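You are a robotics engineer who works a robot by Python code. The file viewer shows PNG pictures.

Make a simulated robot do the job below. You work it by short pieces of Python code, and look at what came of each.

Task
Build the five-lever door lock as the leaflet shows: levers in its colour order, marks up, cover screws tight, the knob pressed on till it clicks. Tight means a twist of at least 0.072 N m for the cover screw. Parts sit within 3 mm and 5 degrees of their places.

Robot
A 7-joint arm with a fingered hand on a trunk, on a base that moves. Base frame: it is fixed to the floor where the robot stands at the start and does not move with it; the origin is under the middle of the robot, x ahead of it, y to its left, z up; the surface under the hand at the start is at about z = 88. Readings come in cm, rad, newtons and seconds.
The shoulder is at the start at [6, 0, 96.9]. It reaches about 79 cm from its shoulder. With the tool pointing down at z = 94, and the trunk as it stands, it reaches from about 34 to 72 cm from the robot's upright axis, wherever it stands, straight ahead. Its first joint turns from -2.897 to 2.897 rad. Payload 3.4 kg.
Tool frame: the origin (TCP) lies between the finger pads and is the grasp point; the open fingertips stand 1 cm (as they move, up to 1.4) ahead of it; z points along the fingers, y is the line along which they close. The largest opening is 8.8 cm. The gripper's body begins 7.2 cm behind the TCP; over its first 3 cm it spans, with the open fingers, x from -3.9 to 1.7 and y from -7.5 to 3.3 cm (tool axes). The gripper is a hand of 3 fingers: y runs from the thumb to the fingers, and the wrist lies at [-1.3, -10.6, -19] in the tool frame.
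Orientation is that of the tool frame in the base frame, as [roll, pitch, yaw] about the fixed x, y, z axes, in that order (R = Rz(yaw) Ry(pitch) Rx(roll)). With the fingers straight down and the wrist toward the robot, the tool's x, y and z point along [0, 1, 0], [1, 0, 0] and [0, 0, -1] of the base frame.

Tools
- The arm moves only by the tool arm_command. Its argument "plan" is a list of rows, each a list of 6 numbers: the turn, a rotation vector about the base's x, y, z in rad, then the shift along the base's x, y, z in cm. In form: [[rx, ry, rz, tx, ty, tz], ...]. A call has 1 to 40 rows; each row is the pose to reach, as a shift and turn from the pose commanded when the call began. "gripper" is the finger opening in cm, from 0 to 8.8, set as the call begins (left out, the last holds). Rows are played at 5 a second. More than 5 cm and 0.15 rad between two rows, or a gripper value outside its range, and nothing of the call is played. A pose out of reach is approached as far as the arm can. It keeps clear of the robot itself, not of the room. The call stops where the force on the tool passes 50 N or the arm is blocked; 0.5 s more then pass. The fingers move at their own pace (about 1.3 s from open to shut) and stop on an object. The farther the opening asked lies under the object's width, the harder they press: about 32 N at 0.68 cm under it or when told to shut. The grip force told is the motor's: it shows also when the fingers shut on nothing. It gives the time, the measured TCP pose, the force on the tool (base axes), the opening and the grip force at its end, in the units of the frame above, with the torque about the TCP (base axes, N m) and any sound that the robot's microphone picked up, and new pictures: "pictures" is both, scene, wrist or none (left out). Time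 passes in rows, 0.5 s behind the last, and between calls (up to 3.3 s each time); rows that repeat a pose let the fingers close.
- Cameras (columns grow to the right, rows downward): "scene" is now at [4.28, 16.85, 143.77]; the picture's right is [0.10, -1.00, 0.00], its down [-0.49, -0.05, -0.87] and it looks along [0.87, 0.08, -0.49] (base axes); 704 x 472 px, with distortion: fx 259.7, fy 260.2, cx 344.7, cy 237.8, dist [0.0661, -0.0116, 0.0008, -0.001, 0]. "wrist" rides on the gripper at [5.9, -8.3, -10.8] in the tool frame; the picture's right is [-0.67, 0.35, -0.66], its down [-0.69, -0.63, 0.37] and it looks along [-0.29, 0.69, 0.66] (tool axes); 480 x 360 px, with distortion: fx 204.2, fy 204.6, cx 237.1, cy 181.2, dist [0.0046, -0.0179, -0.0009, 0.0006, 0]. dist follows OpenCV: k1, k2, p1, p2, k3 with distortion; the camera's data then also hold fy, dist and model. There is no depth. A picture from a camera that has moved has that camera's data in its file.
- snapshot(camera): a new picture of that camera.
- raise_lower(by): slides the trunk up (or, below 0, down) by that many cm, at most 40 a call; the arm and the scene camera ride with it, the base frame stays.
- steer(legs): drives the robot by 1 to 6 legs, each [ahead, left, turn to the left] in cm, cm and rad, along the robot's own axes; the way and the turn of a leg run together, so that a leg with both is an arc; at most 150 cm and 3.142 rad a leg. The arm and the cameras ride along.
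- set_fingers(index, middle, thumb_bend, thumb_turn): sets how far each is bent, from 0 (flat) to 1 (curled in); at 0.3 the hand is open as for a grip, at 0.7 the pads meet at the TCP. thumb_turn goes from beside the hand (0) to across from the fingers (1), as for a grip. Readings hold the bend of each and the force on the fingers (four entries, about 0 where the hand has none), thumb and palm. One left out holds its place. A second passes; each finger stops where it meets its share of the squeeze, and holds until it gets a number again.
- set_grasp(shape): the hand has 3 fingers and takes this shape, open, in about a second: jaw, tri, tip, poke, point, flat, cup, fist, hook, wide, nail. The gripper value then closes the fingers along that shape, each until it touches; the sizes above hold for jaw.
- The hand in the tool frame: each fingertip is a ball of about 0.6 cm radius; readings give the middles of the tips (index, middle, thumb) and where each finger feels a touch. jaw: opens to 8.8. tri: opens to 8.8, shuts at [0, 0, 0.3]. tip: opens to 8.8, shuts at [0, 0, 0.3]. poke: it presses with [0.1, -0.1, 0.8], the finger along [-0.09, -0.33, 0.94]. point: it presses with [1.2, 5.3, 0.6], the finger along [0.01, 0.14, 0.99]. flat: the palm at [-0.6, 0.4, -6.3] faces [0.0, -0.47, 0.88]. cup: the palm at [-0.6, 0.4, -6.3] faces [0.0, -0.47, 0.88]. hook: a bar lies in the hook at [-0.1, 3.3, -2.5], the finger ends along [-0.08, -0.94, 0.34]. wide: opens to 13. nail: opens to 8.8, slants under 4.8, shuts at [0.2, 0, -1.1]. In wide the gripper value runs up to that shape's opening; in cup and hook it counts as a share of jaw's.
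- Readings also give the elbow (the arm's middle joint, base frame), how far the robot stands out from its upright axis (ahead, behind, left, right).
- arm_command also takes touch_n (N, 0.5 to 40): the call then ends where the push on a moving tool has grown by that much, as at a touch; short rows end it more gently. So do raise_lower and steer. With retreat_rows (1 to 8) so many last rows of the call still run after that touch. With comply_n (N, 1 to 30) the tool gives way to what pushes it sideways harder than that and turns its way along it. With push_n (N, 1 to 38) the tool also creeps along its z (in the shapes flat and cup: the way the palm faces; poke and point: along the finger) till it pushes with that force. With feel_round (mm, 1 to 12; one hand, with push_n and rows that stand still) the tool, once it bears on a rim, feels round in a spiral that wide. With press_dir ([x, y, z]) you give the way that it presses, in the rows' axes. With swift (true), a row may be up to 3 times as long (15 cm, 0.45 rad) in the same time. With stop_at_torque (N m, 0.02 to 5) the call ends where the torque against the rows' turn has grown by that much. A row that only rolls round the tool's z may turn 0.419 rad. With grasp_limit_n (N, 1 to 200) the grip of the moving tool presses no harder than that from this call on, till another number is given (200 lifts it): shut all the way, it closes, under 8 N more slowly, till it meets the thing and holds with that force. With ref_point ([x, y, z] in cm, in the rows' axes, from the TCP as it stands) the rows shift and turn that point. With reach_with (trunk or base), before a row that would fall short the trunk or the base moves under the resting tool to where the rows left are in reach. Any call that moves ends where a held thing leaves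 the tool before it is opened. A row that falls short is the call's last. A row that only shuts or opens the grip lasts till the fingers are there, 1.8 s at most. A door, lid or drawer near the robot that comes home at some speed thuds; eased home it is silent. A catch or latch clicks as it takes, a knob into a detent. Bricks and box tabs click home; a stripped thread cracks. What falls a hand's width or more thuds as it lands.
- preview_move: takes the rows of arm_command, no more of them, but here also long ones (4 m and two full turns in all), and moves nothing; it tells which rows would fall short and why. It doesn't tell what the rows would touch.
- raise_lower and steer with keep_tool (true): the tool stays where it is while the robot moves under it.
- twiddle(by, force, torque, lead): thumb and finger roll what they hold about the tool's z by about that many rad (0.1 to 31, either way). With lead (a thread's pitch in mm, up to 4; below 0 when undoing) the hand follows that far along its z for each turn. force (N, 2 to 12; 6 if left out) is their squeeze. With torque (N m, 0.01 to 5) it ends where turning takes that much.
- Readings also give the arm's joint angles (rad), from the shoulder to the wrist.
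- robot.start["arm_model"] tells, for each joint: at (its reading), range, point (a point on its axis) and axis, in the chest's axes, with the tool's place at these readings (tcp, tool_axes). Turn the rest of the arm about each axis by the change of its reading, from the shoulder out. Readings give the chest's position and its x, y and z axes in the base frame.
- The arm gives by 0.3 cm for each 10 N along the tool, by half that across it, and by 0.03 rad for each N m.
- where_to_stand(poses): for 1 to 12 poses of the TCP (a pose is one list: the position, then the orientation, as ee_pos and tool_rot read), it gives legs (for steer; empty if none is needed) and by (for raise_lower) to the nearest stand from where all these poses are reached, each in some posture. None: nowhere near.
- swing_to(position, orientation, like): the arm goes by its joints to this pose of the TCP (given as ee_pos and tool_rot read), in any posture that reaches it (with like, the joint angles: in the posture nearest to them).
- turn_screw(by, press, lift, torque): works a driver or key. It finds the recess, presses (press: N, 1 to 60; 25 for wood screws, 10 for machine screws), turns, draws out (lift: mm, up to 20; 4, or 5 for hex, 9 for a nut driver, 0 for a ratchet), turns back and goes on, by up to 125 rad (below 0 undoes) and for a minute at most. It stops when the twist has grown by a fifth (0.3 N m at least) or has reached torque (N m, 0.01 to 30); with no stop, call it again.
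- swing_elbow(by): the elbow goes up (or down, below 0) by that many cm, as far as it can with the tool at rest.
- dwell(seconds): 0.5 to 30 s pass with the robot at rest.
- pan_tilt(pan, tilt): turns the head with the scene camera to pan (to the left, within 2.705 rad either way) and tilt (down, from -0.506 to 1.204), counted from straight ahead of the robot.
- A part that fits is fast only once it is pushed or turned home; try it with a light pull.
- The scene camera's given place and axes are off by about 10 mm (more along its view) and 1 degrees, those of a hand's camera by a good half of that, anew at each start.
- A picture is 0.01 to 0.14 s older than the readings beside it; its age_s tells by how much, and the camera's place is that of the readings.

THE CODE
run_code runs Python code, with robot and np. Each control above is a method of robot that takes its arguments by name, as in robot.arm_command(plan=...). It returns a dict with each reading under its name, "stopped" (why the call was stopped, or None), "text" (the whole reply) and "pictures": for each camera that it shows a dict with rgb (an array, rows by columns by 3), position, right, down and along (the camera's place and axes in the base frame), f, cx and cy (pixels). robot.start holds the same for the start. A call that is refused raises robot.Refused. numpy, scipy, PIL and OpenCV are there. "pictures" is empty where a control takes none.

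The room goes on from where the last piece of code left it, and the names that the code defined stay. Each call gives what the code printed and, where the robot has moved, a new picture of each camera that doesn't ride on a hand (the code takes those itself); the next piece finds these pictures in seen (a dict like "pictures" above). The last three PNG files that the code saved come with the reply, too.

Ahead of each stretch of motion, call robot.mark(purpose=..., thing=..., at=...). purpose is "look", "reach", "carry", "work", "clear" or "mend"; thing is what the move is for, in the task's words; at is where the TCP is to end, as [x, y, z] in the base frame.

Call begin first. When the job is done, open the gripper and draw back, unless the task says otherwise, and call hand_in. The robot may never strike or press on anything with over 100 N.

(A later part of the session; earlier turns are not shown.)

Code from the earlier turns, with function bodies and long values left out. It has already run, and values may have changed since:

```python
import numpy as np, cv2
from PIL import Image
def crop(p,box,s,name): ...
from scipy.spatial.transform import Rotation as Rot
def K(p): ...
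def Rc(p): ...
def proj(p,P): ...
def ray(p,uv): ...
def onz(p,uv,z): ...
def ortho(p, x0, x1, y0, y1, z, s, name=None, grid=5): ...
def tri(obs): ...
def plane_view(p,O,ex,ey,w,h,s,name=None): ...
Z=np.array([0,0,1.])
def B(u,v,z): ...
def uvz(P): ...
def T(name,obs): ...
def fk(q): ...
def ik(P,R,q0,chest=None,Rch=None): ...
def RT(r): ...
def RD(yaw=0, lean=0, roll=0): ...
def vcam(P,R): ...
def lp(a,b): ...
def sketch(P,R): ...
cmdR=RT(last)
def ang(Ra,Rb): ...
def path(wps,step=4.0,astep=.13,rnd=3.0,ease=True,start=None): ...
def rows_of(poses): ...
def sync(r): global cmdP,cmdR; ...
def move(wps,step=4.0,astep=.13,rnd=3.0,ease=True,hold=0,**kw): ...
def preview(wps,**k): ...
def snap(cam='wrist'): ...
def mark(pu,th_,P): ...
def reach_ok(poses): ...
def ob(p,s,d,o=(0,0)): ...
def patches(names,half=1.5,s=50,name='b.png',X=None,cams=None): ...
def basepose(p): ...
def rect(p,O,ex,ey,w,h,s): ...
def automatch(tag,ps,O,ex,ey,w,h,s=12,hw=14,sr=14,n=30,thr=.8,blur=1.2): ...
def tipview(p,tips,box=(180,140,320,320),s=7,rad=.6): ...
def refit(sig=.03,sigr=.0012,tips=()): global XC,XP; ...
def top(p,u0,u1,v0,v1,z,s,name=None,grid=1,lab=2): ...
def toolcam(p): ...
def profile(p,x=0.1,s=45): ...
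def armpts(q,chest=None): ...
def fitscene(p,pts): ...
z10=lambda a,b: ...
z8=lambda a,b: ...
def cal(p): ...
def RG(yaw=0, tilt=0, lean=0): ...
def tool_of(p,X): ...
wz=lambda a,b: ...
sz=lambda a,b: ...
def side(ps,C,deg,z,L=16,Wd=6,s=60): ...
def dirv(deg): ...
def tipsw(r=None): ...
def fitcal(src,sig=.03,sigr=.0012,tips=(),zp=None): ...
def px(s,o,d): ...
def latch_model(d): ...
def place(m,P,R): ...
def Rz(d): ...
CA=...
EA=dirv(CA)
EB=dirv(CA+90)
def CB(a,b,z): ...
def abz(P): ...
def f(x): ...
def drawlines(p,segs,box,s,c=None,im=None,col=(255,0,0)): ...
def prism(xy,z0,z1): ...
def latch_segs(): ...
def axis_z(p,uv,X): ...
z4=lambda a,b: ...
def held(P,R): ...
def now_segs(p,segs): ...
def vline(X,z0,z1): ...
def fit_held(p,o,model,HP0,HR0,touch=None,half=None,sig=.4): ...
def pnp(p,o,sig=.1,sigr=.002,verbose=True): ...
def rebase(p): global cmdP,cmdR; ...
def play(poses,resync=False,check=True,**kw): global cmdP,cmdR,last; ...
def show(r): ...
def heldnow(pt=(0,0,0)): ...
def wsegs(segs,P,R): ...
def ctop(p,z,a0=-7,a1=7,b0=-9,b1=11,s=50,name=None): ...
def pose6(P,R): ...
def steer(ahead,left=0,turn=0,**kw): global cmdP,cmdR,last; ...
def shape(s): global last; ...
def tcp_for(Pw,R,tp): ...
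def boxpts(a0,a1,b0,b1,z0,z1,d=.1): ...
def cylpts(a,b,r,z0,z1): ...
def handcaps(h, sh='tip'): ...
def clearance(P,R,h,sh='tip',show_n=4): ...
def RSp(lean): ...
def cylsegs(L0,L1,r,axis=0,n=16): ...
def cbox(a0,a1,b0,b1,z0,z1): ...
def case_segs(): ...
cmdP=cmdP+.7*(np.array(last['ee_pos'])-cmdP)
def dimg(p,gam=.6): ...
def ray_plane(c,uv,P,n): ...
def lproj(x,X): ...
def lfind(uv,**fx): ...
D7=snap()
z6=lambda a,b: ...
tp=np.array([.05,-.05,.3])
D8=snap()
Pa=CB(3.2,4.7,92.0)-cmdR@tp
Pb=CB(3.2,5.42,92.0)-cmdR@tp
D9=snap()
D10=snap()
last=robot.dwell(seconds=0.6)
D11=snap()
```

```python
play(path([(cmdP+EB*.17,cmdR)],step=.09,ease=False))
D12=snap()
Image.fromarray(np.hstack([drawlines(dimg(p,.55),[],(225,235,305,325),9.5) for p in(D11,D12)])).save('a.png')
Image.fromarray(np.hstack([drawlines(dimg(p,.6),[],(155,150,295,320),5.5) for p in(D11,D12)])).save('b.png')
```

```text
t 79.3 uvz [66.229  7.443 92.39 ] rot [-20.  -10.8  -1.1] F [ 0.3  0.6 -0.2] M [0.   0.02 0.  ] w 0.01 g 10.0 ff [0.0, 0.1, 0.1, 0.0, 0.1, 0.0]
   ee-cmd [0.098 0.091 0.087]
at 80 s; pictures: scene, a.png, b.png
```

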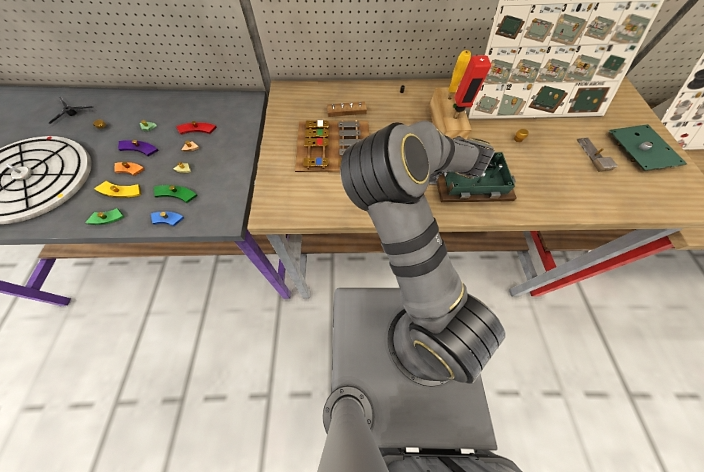

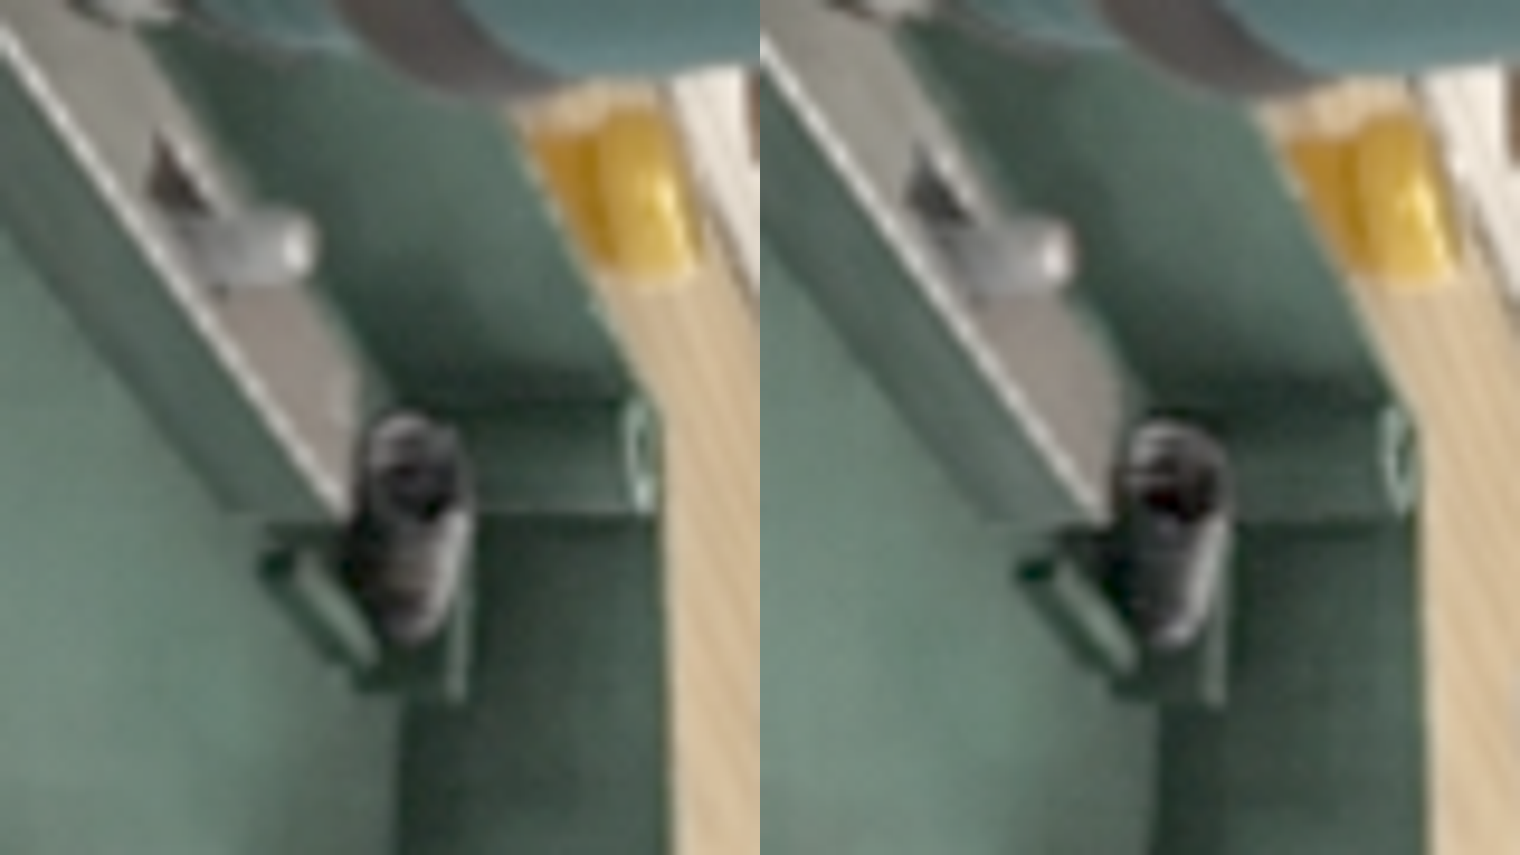

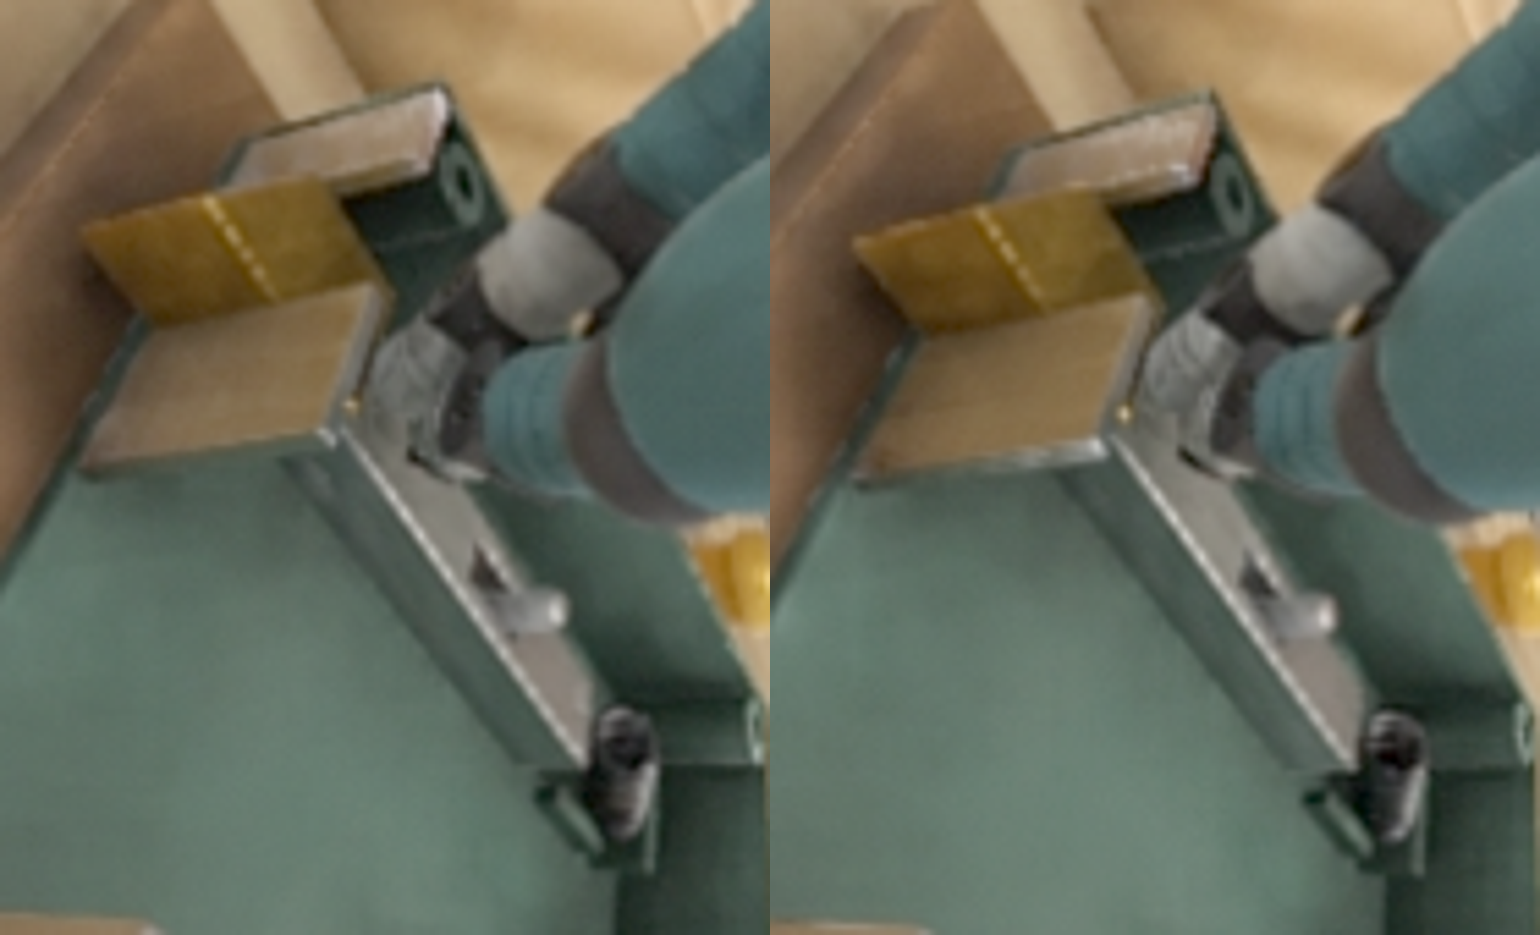

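```python
o=px(5,(120,100),dict(bBL=(596,414),pinL=(684,804),pinP=(790,1205),bBR=(862,915),leafBL=(877,714),stFLb=(464,248),wFd=(329,1108),wFc=(311,1089),wMa=(470,645),wMb=(480,655)))
o.pop('leafBL')
pnp(D11,o);print('vs cmd',uvz(D11['fix'][0]-D11['cmd'][0]))
z7=lambda a,b:np.array([225+a/9.5-.5,235+b/9.5-.5])
X,e=tri([(cal(D7),z6(445,385)),(cal(D11),z7(412,465))]);print('left end',abz(X),e)
X,e=tri([(cal(D7),z6(520,800)),(cal(D11),z7(410,595))]);print('right end',abz(X),e)
print('tail',abz(ray_plane(cal(D11),z7(347,527),CB(2.42,0,0),EA)),'tip',abz(ray_plane(cal(D11),np.array([120+365/5-.5,100+427/5-.5]),CB(2.12,0,0),EA)))
print('tip before',abz(ray_plane(cal(D7),np.array([222/3.6-.5,236/3.6-.5]),CB(2.12,0,0),EA)))
bx7=(245,260,290,315)
Ls=tri([(cal(D7),z6(445,385)),(cal(D11),z7(412,465))])[0];Rs_=Rot.from_rotvec(EA*np.radians(23)).as_matrix()@Rz(90+CA)
im=drawlines(dimg(D11,.45),wsegs(cylsegs(-2.7,0,.53),Ls,Rs_),bx7,20);im=drawlines(D11,cbox(2.25,4,-6.4,-6.1,90.05,91.05)+cbox(2.42,3.82,-3.05,0,90.05,91.15)+cbox(2.2,2.45,-5.55,-3.55,90.05,90.4),bx7,20,im=im,col=(0,255,255));Image.fromarray(im).save('a.png')
```

```text
pnp [ 0.062 -0.018  0.105] [ 0.013  0.06  -0.029] {'bBL': [-0.0, 0.5], 'pinL': [-0.1, -0.1], 'pinP': [0.0, 1.0], 'bBR': [0.2, -0.3], 'stFLb': [-0.4, -0.4], 'wFd': [-0.2, -0.1], 'wFc': [0.5, -0.2], 'wMa': [-0.1, -1.2], 'wMb': [0.1, 1.1]}
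vs cmd [ 0.135 -0.058 -0.028]
left end [ 3.202 -3.494 91.461] [array([ 0.1, -0.1]), array([-0.1,  0.1])]
right end [ 2.958 -5.736 90.623] [array([ 0.6, -0.8]), array([-0.5,  0.8])]
tail [ 2.42  -3.067 91.035] tip [ 2.12   9.441 91.674]
tip before [ 2.12   9.189 91.75 ]
at 80 s; pictures: a.png
```

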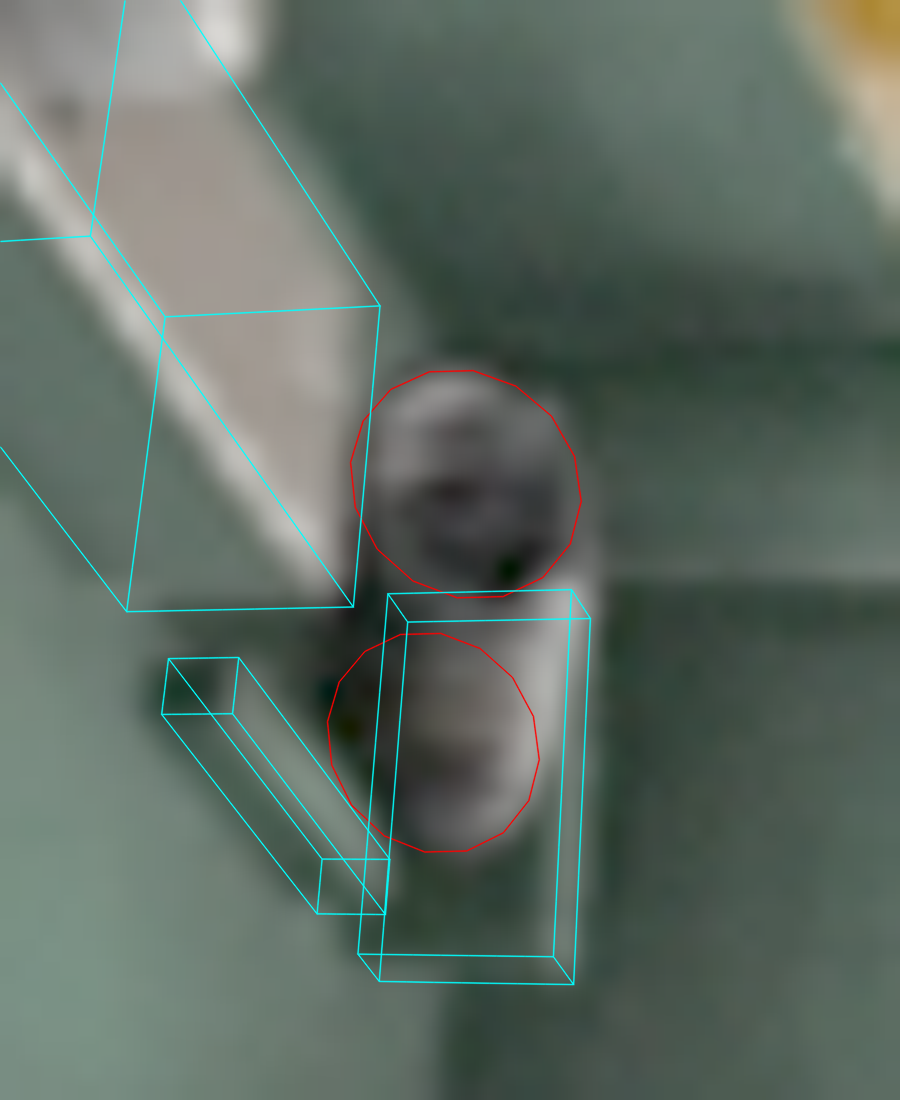

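```python
tp=np.array([.05,-.08,.3])
Pa=CB(2.97,-3.95,92.9)-cmdR@tp;Pb=CB(2.97,-3.95,91.3)-cmdR@tp
mark('mend','spring',Pb)
move([(cmdP+Z*1.3-EB*1.0,cmdR),(Pa+Z*.5+EB*.6,cmdR),(Pa,cmdR)],gripper=.35,step=2.5,rnd=.8)
D13=snap();print(last['fingertips'])
crop(dimg(D13,.5),(170,170,280,290),8,'a.png')
```

```text
t 82.9 uvz [66.27  -2.171 93.23 ] rot [-19.9 -10.9  -1. ] F [ 0.1  0.1 -0.8] M [ 0.06 -0.03  0.02] w 0.01 g 0.1 ff [0.1, 0.0, 0.1, 0.0, 0.0, 0.0]
   ee-cmd [ 0.195 -0.04   0.021]
[[0.1, 0.4, 0.4], [-0.7, -0.28, -4.0], [0.0, -0.82, 0.3]]
at 84 s; pictures: scene, a.png
```

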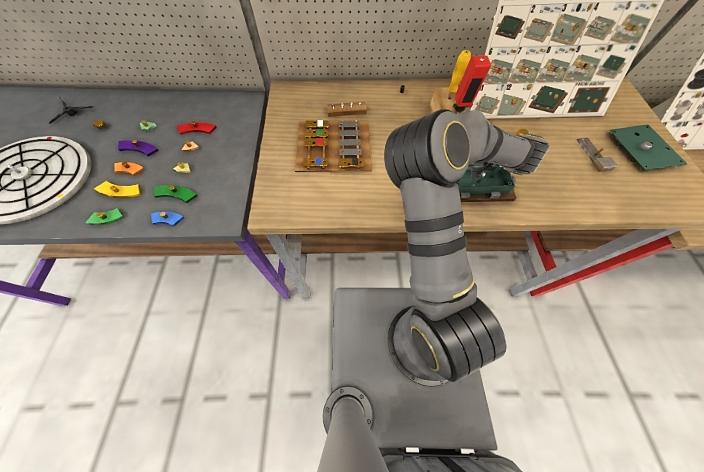

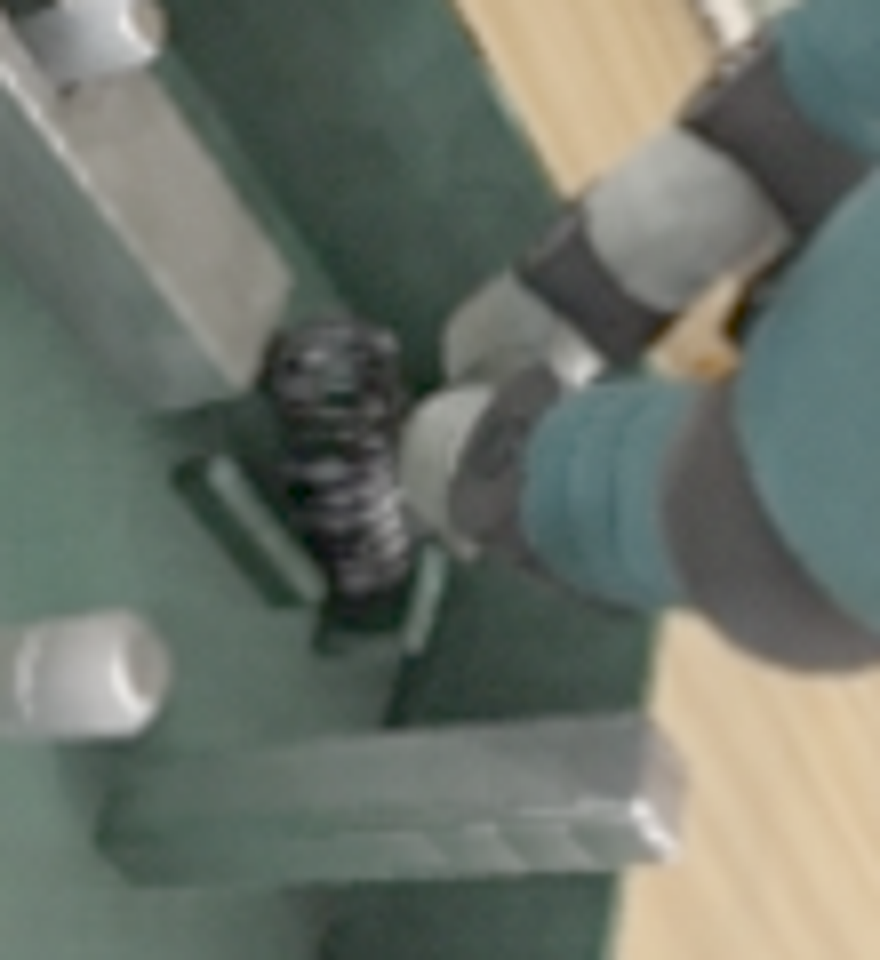

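```python
crop(dimg(D13,.7),(0,0,330,360),3.6,'b.png')
def ov(p,bxx,s,tail):
    im=drawlines(dimg(p,.45),wsegs(cylsegs(-2.7,0,.53),Ls,Rs_),bxx,s);return drawlines(p,cbox(2.25,4,-6.4,-6.1,90.05,91.05)+cbox(2.42,3.82,tail,0,90.05,91.15)+cbox(2.2,2.45,-5.55,-3.55,90.05,90.4)+case_segs(),bxx,s,im=im,col=(0,255,255))
D13['fix']=D13['cmd'];D8['fix']=D8['cmd']
Image.fromarray(np.hstack([ov(D8,(190,190,240,255),15,-3.05),ov(D13,(185,190,235,255),15,-2.82)])).save('a.png')
```

```text
at 84 s; pictures: b.png, a.png
```

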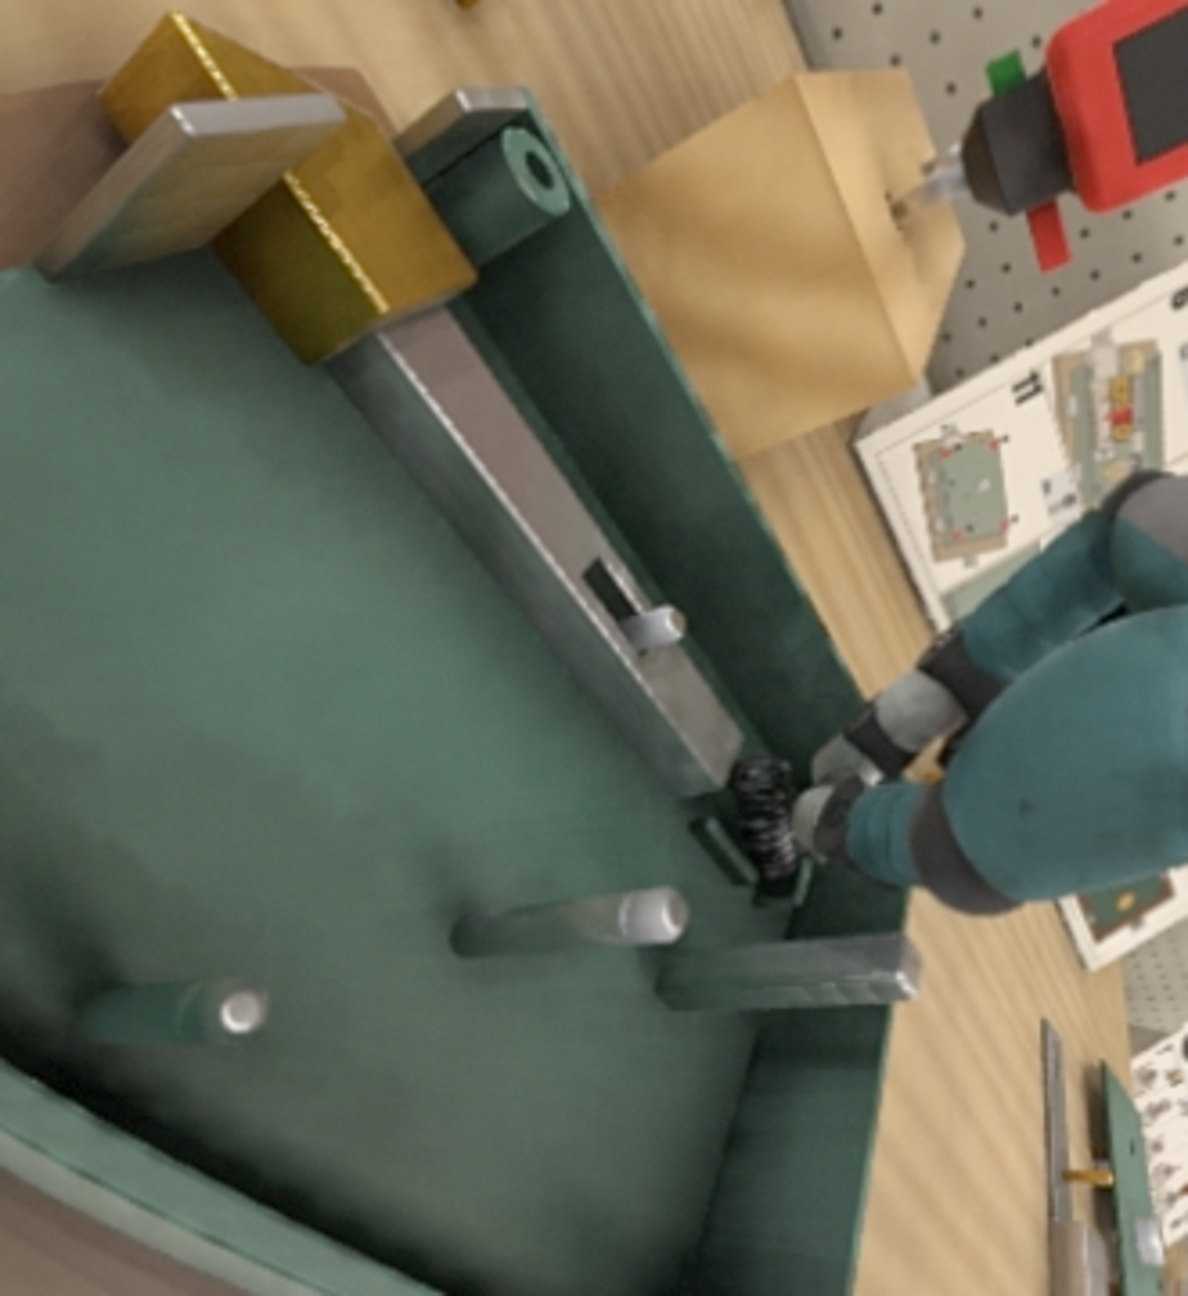

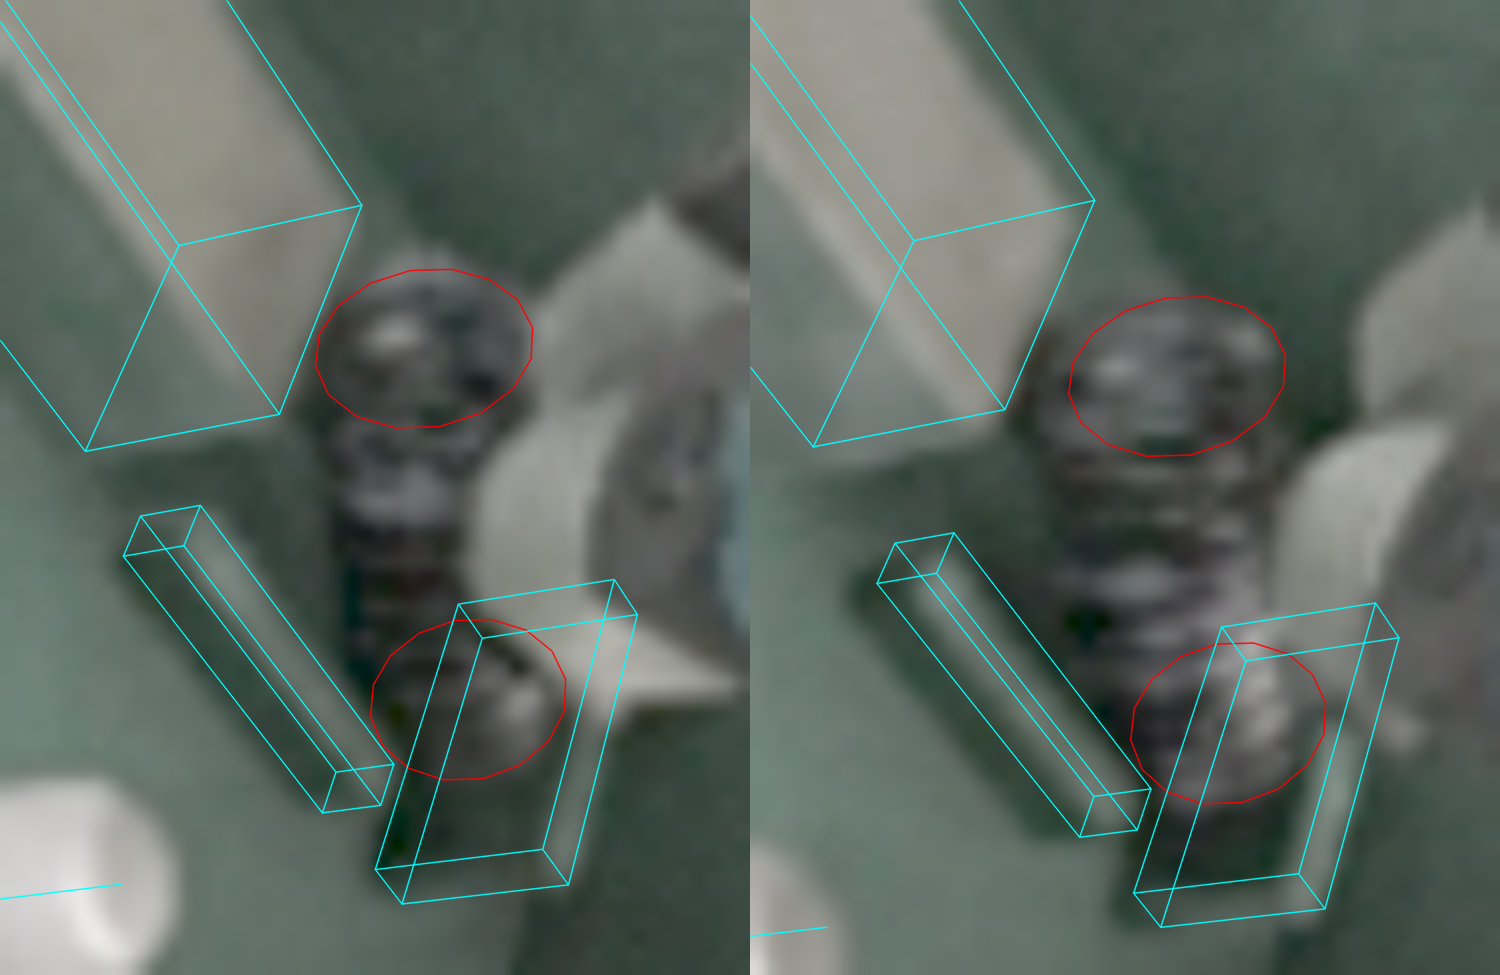

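```python
move([(Pb,cmdR)],step=.2,ease=False,touch_n=6)
print(abz(cmdP+cmdR@tp),last['fingertips'])
D14=snap();D14['fix']=D14['cmd'];crop(dimg(D14,.5),(170,170,280,290),8,'a.png')
```

```text
t 88.5 uvz [66.17  -2.275 91.95 ] rot [-20.  -11.   -1.1] F [ 0.1 -0.7  3.3] M [-0.04 -0.    0.  ] w 0.58 g 5.2 ff [3.9, 0.0, 0.0, 0.0, 4.5, 0.0]
   > touch: [[0.18, 0.59, 0.42], -, [0.08, -0.34, 0.51]]
   > stopped in row 9: the force on the tool changed by as much as was asked
   ee-cmd [ 0.095 -0.145  0.   ]
[ 2.97  -3.95  91.641] [[0.1, 0.94, 0.21], [-0.72, -0.33, -4.42], [-0.12, -0.58, 0.21]]
at 88 s; pictures: scene, a.png
```

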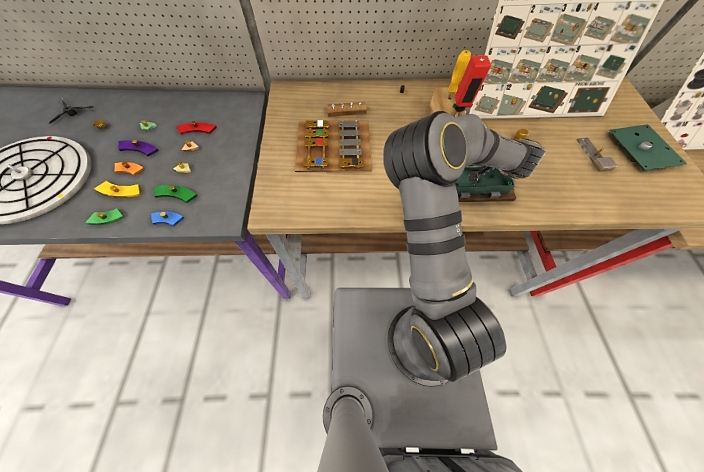

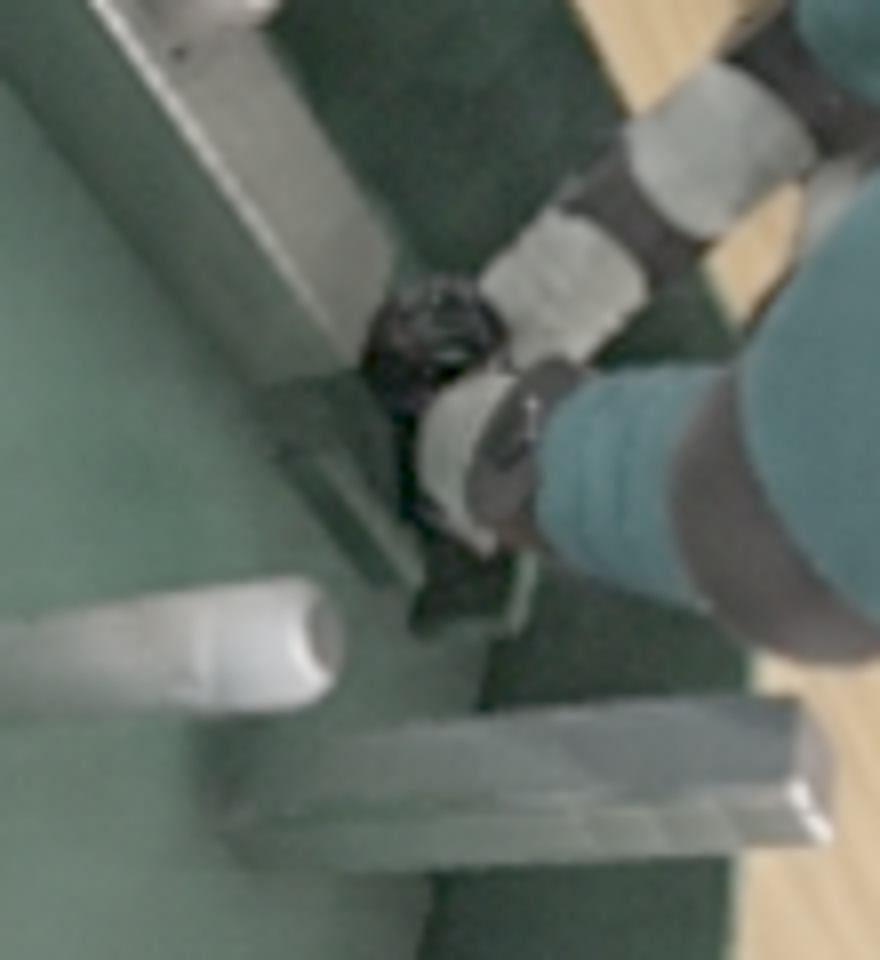

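```python
P0=cmdP.copy()
play([(P0-Z*.15,cmdR),(P0-Z*.2,cmdR)],gripper=0,grasp_limit_n=7)
print(last['fingertips'])
D15=snap()
play([(P0+Z*.1,cmdR),(P0+Z*.4,cmdR),(P0+Z*.4,cmdR),(P0+Z*.4,cmdR)])
print(last['fingertips'])
D16=snap()
Image.fromarray(np.hstack([drawlines(dimg(p,.5),[],(185,180,270,270),9) for p in(D15,D16)])).save('a.png')
```

```text
t 89.0 uvz [66.142 -2.26  92.05 ] rot [-20.  -11.   -1.1] F [-0.7 -1.2  6.6] M [-0.01 -0.05 -0.04] w 0.58 g 5.1 ff [5.4, 0.1, 0.1, 0.0, 5.3, 0.1]
   > touch: [[0.22, 0.58, 0.39], -, [0.12, -0.32, 0.45]]
   ee-cmd [ 0.067 -0.13   0.3  ]
[[0.1, 0.94, 0.21], [-0.72, -0.33, -4.42], [-0.12, -0.58, 0.21]]
t 90.4 uvz [66.018 -2.218 92.44 ] rot [-20.  -10.8  -1.1] F [-0.6 -0.2  1.8] M [ 0.01 -0.01  0.01] w 0.48 g 3.5 ff [1.4, 0.1, 0.1, 0.1, 1.1, 0.0]
   > mean force: [0.67, -1.17, 1.42]
   > touch: [[0.34, 0.42, 0.45], -, [0.33, -0.16, 0.51]]
   ee-cmd [-0.057 -0.087  0.09 ]
[[0.03, 0.73, 0.18], [-0.69, -0.29, -4.62], [-0.19, -0.48, 0.14]]
at 90 s; pictures: scene, a.png
```

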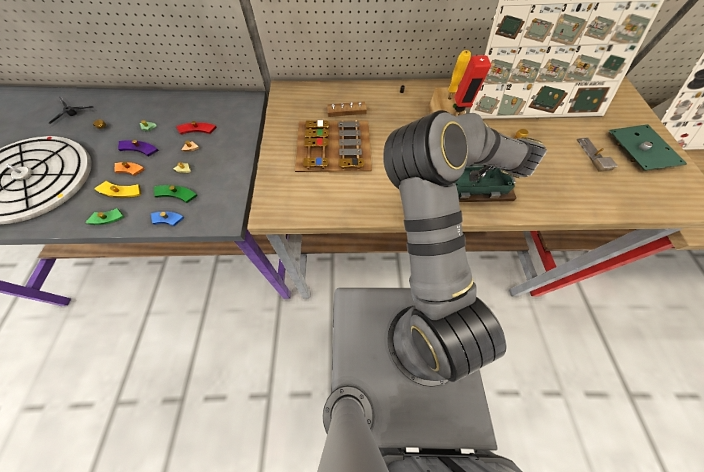

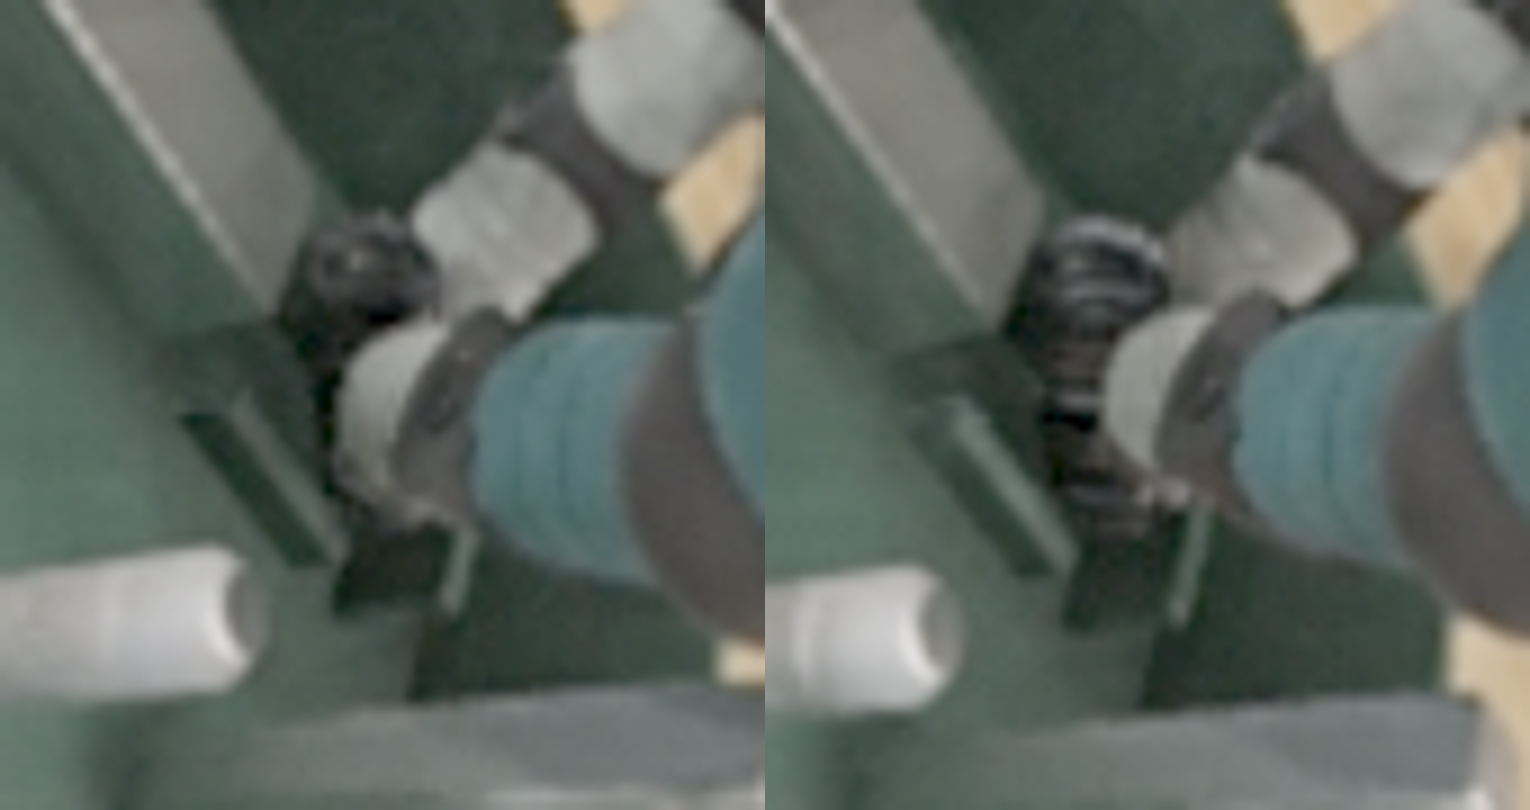

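```python
tp=np.array([.03,-.05,.25])
Pg=CB(3.12,-4.15,91.17)-cmdR@tp-EA*.05
print(clearance(Pg,cmdR,1.35))
play([(cmdP,cmdR)]+path([(Pg,cmdR)],step=.25,ease=False),gripper=1.45,touch_n=3)
print(abz(cmdP+cmdR@tp),last['fingertips'])
D17=snap()
play([(cmdP,cmdR)]*2,gripper=0,grasp_limit_n=8);print(last['fingertips'])
D18=snap()
Image.fromarray(np.hstack([drawlines(dimg(p,.5),[],(185,180,270,270),9) for p in(D17,D18)])).save('a.png')
```

```text
[(0.04, 'index', 'back'), (0.14, 'thumb', 'rib'), (0.16, 'thumb', 'post'), (0.4, 'index', 'rib')]
t 92.6 uvz [66.182 -2.439 91.32 ] rot [-20.  -10.8  -1.1] F [-0.9 -0.5 -0.9] M [ 0.02 -0.    0.02] w 1.44 g 0.1 ff [0.0, 0.1, 0.0, 0.0, 0.0, 0.0]
   ee-cmd [ 0.023 -0.112 -0.1  ]
[ 3.07 -4.15 91.17] [[0.03, 1.26, 0.43], [-0.77, -0.37, -4.05], [-0.05, -1.43, 0.19]]
t 93.9 uvz [66.17  -2.448 91.33 ] rot [-20.  -10.8  -1.1] F [-0.3  0.1  0.5] M [ 0.01 -0.03  0.01] w 0.44 g 8.1 ff [7.7, 0.0, 0.0, 0.1, 7.7, 0.0]
   > mean force: [-0.09, 0.15, 0.04]
   > touch: [[0.03, 0.47, 0.41], -, [0.01, -0.67, 0.3]]
   ee-cmd [ 0.011 -0.12  -0.09 ]
[[0.09, 0.76, 0.39], [-0.71, -0.32, -4.41], [0.03, -1.1, 0.25]]
at 94 s; pictures: scene, a.png
```

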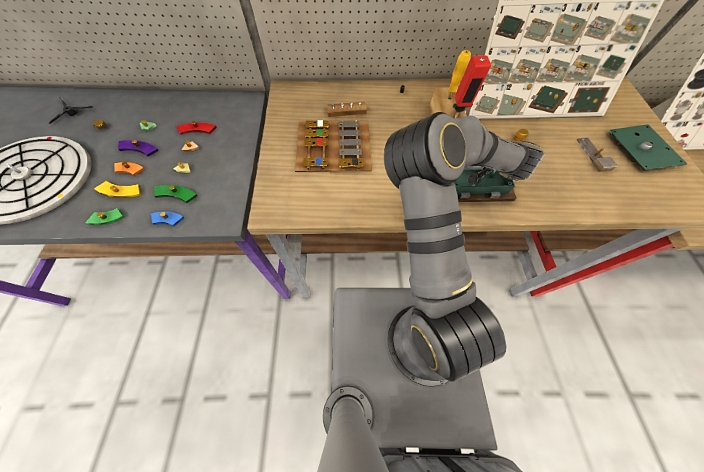

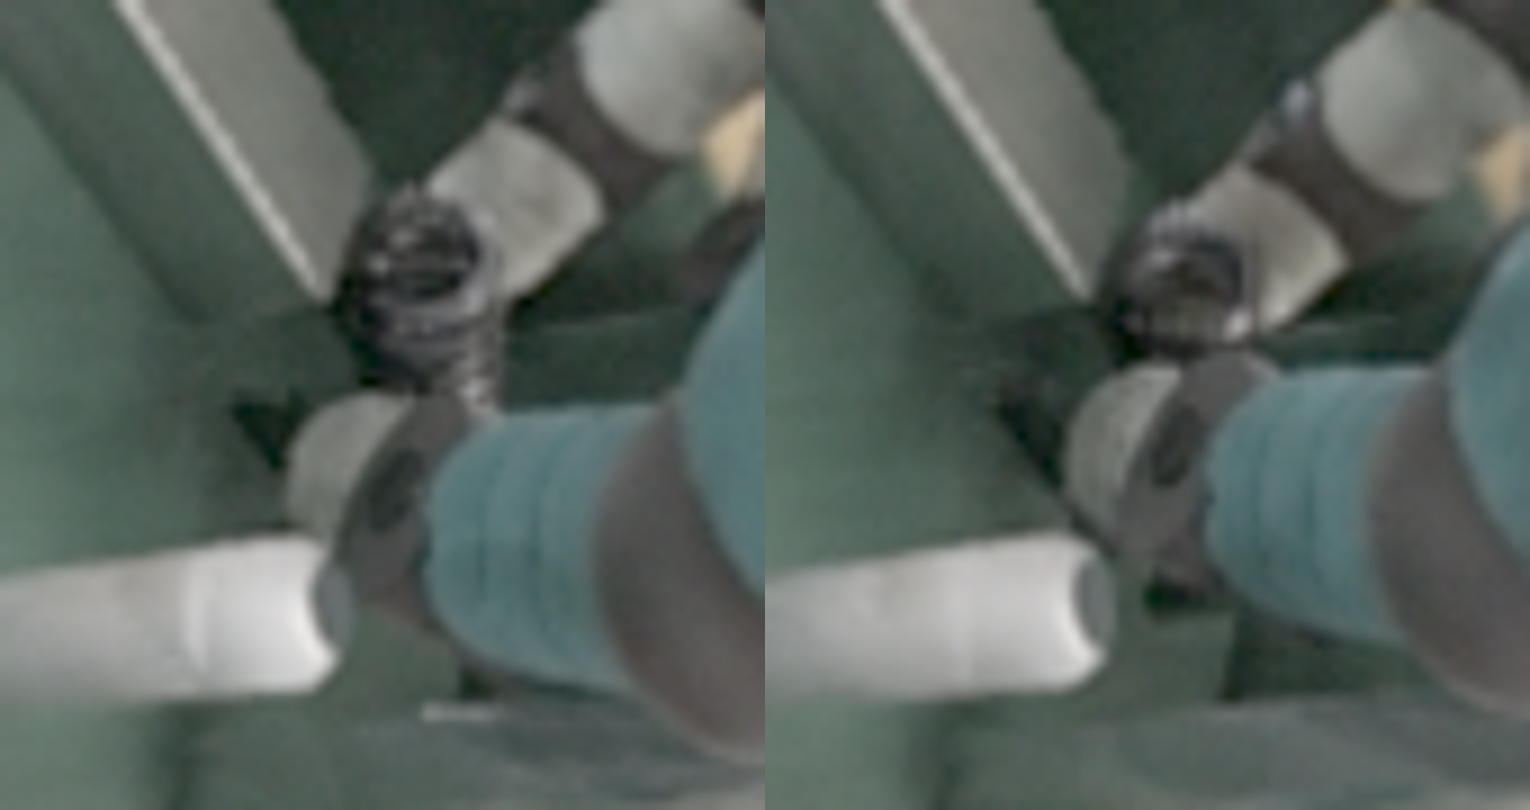

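```python
P0=cmdP.copy()
play([(P0+Z*.2,cmdR),(P0+Z*.45,cmdR),(P0+Z*.45,cmdR),(P0+Z*.45,cmdR)])
print(last['fingertips'])
D19=snap()
Image.fromarray(np.hstack([drawlines(dimg(p,.5),[],(185,180,270,270),9) for p in(D18,D19)])).save('a.png')
S10=snap('scene');crop(dimg(S10),(440,140,540,210),12,'c.png')
```

```text
t 94.9 uvz [66.247 -2.359 91.89 ] rot [-20.  -10.8  -1.1] F [ 0.2  0.1 -0.1] M [ 0.02 -0.02 -0.01] w 0.45 g 8.4 ff [8.0, 0.1, 0.0, 0.1, 8.1, 0.0]
   > mean force: [0.08, 0.3, -0.39]
   > touch: [[0.02, 0.47, 0.43], -, [0.1, -0.77, 0.29]]
   ee-cmd [ 0.088 -0.032  0.02 ]
[[0.09, 0.76, 0.39], [-0.7, -0.22, -4.95], [-0.02, -1.1, 0.16]]
at 95 s; pictures: scene, a.png, c.png
```

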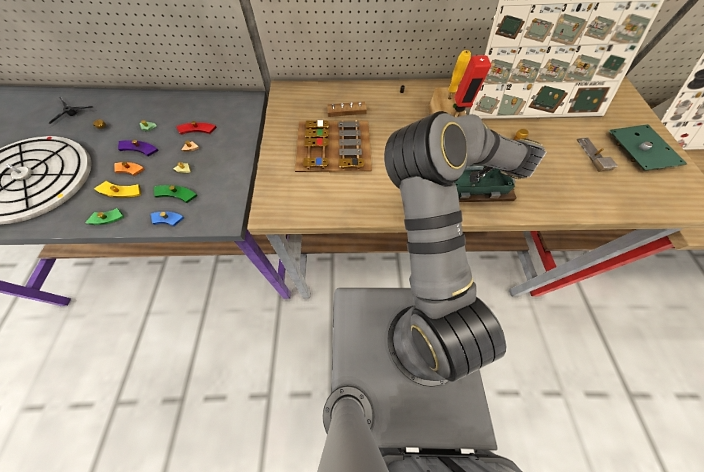

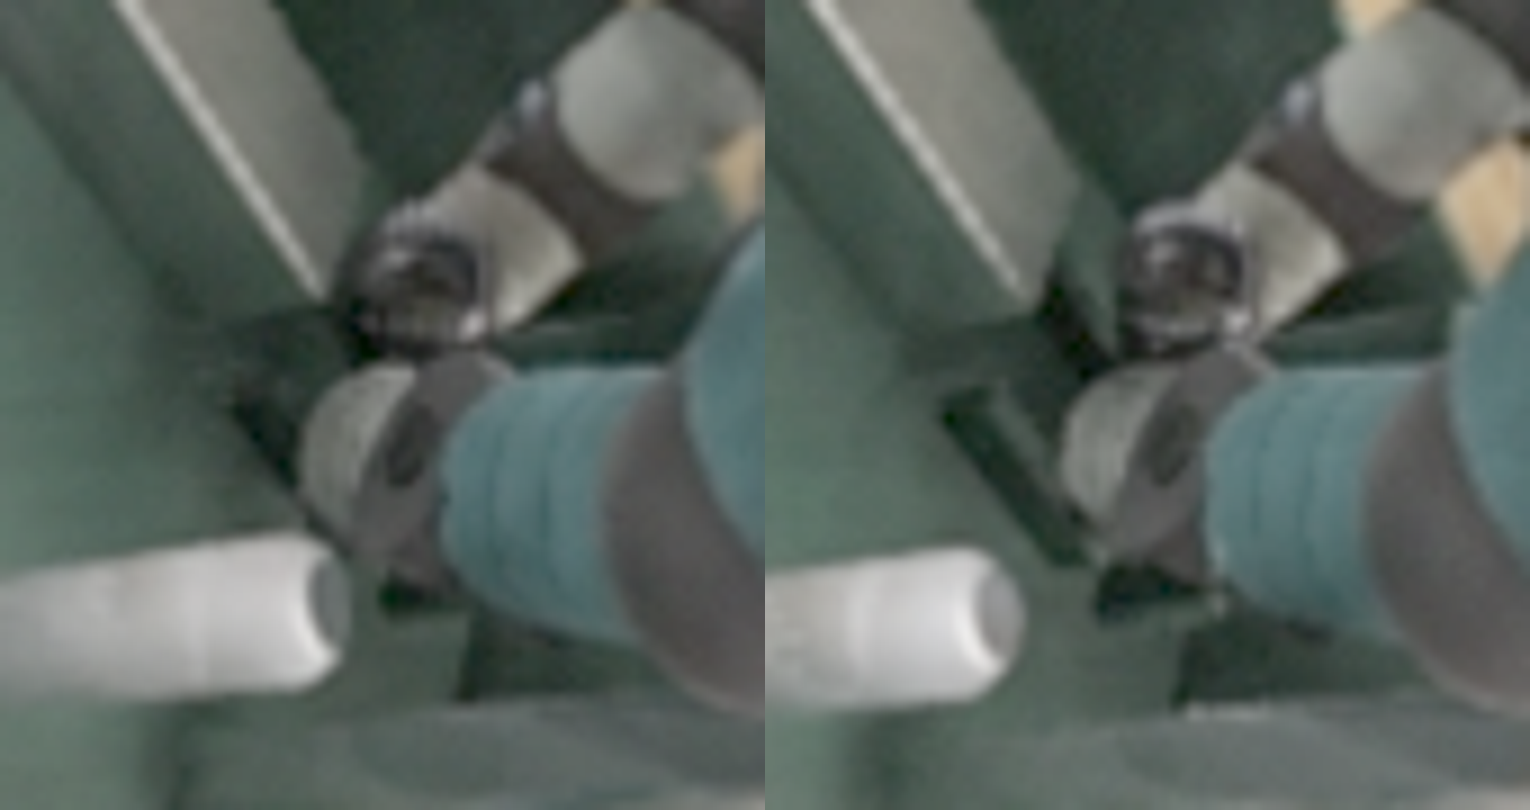

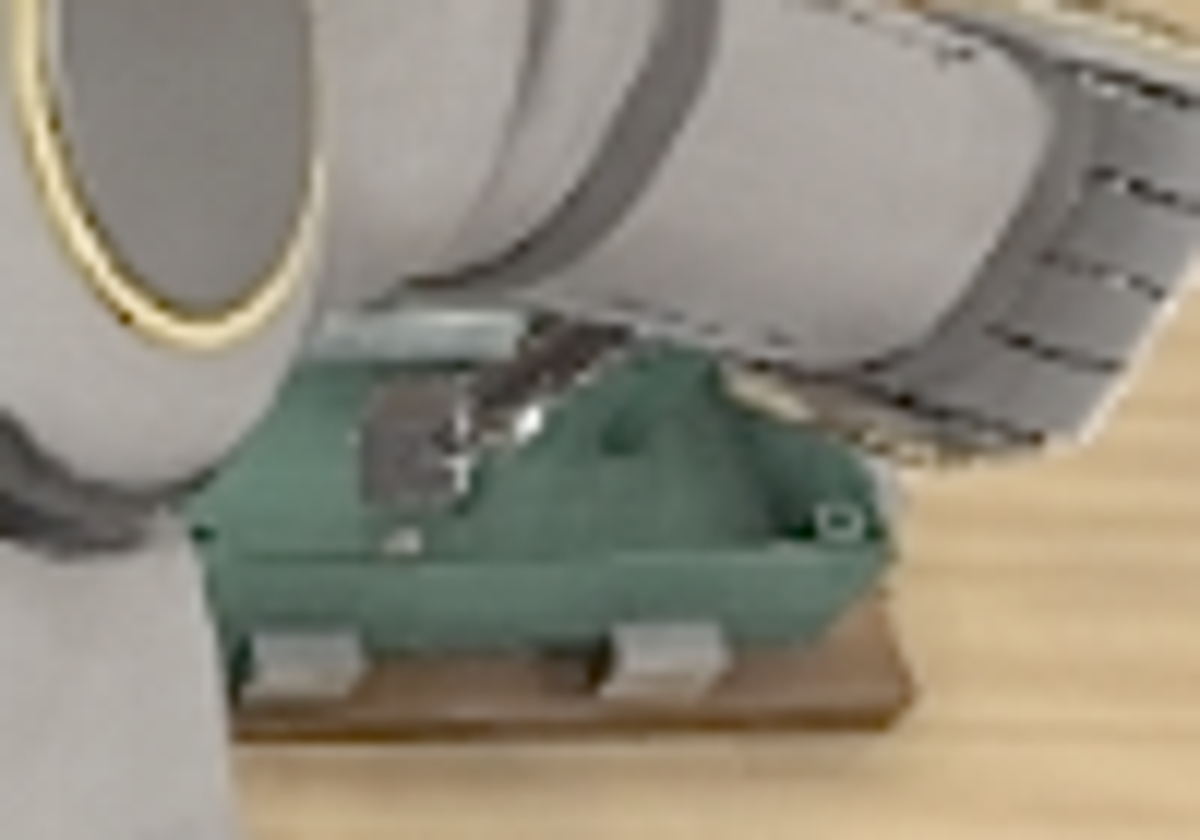

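```python
Xl_=ray_plane(toolcam(D19),np.array([185+421/9-.5,180+274/9-.5]),np.array([0,-.16,0]),np.array([0,1,0]))
mid=np.array([.04,-.16,.32]);ax=(Xl_-mid);print(Xl_,np.linalg.norm(ax),np.degrees(np.arctan2(-ax[2],ax[0]))+20)
print('by pre-grip pose',D18['cmd'][1].T@(Ls-D18['cmd'][0]))
for tilt,lean in((30,11),(35,11),(35,8),(40,8),(42,6)):
    R=RG(CA,tilt,lean);P=CB(3.12,-4.1,91.2)-R@mid;print(tilt,lean,clearance(P,R,.95),clearance(P,R,1.3,show_n=2))
    try: reach_ok(path([(P,R)]))
    except RuntimeError as e: print(str(e)[:200])
```

```text
[ 0.737 -0.16  -0.363] 0.9756384427878292 64.39056237562421
by pre-grip pose [ 0.556  0.135 -0.221]
30 11 [(0.11, 'thumb', 'rib'), (0.13, 'index', 'back'), (0.35, 'thumb', 'latch'), (0.39, 'index', 'rib')] [(-0.12, 'index', 'back'), (0.13, 'thumb', 'rib')]
35 11 [(0.06, 'index', 'back'), (0.11, 'thumb', 'rib'), (0.31, 'thumb', 'latch'), (0.37, 'index', 'latch')] [(-0.17, 'index', 'back'), (0.12, 'thumb', 'rib')]
35 8 [(-0.07, 'index', 'back'), (0.16, 'thumb', 'rib'), (0.32, 'thumb', 'latch'), (0.34, 'index', 'rib')] [(-0.3, 'index', 'back'), (0.19, 'thumb', 'rib')]
40 8 [(-0.16, 'index', 'back'), (0.15, 'thumb', 'rib'), (0.29, 'thumb', 'latch'), (0.33, 'index', 'latch')] [(-0.38, 'index', 'back'), (0.18, 'thumb', 'rib')]
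42 6 [(-0.3, 'index', 'back'), (0.19, 'thumb', 'rib'), (0.28, 'cam', 'front'), (0.28, 'thumb', 'latch')] [(-0.5, 'index', 'back'), (0.22, 'thumb', 'rib')]
at 95 s; pictures: scene
```

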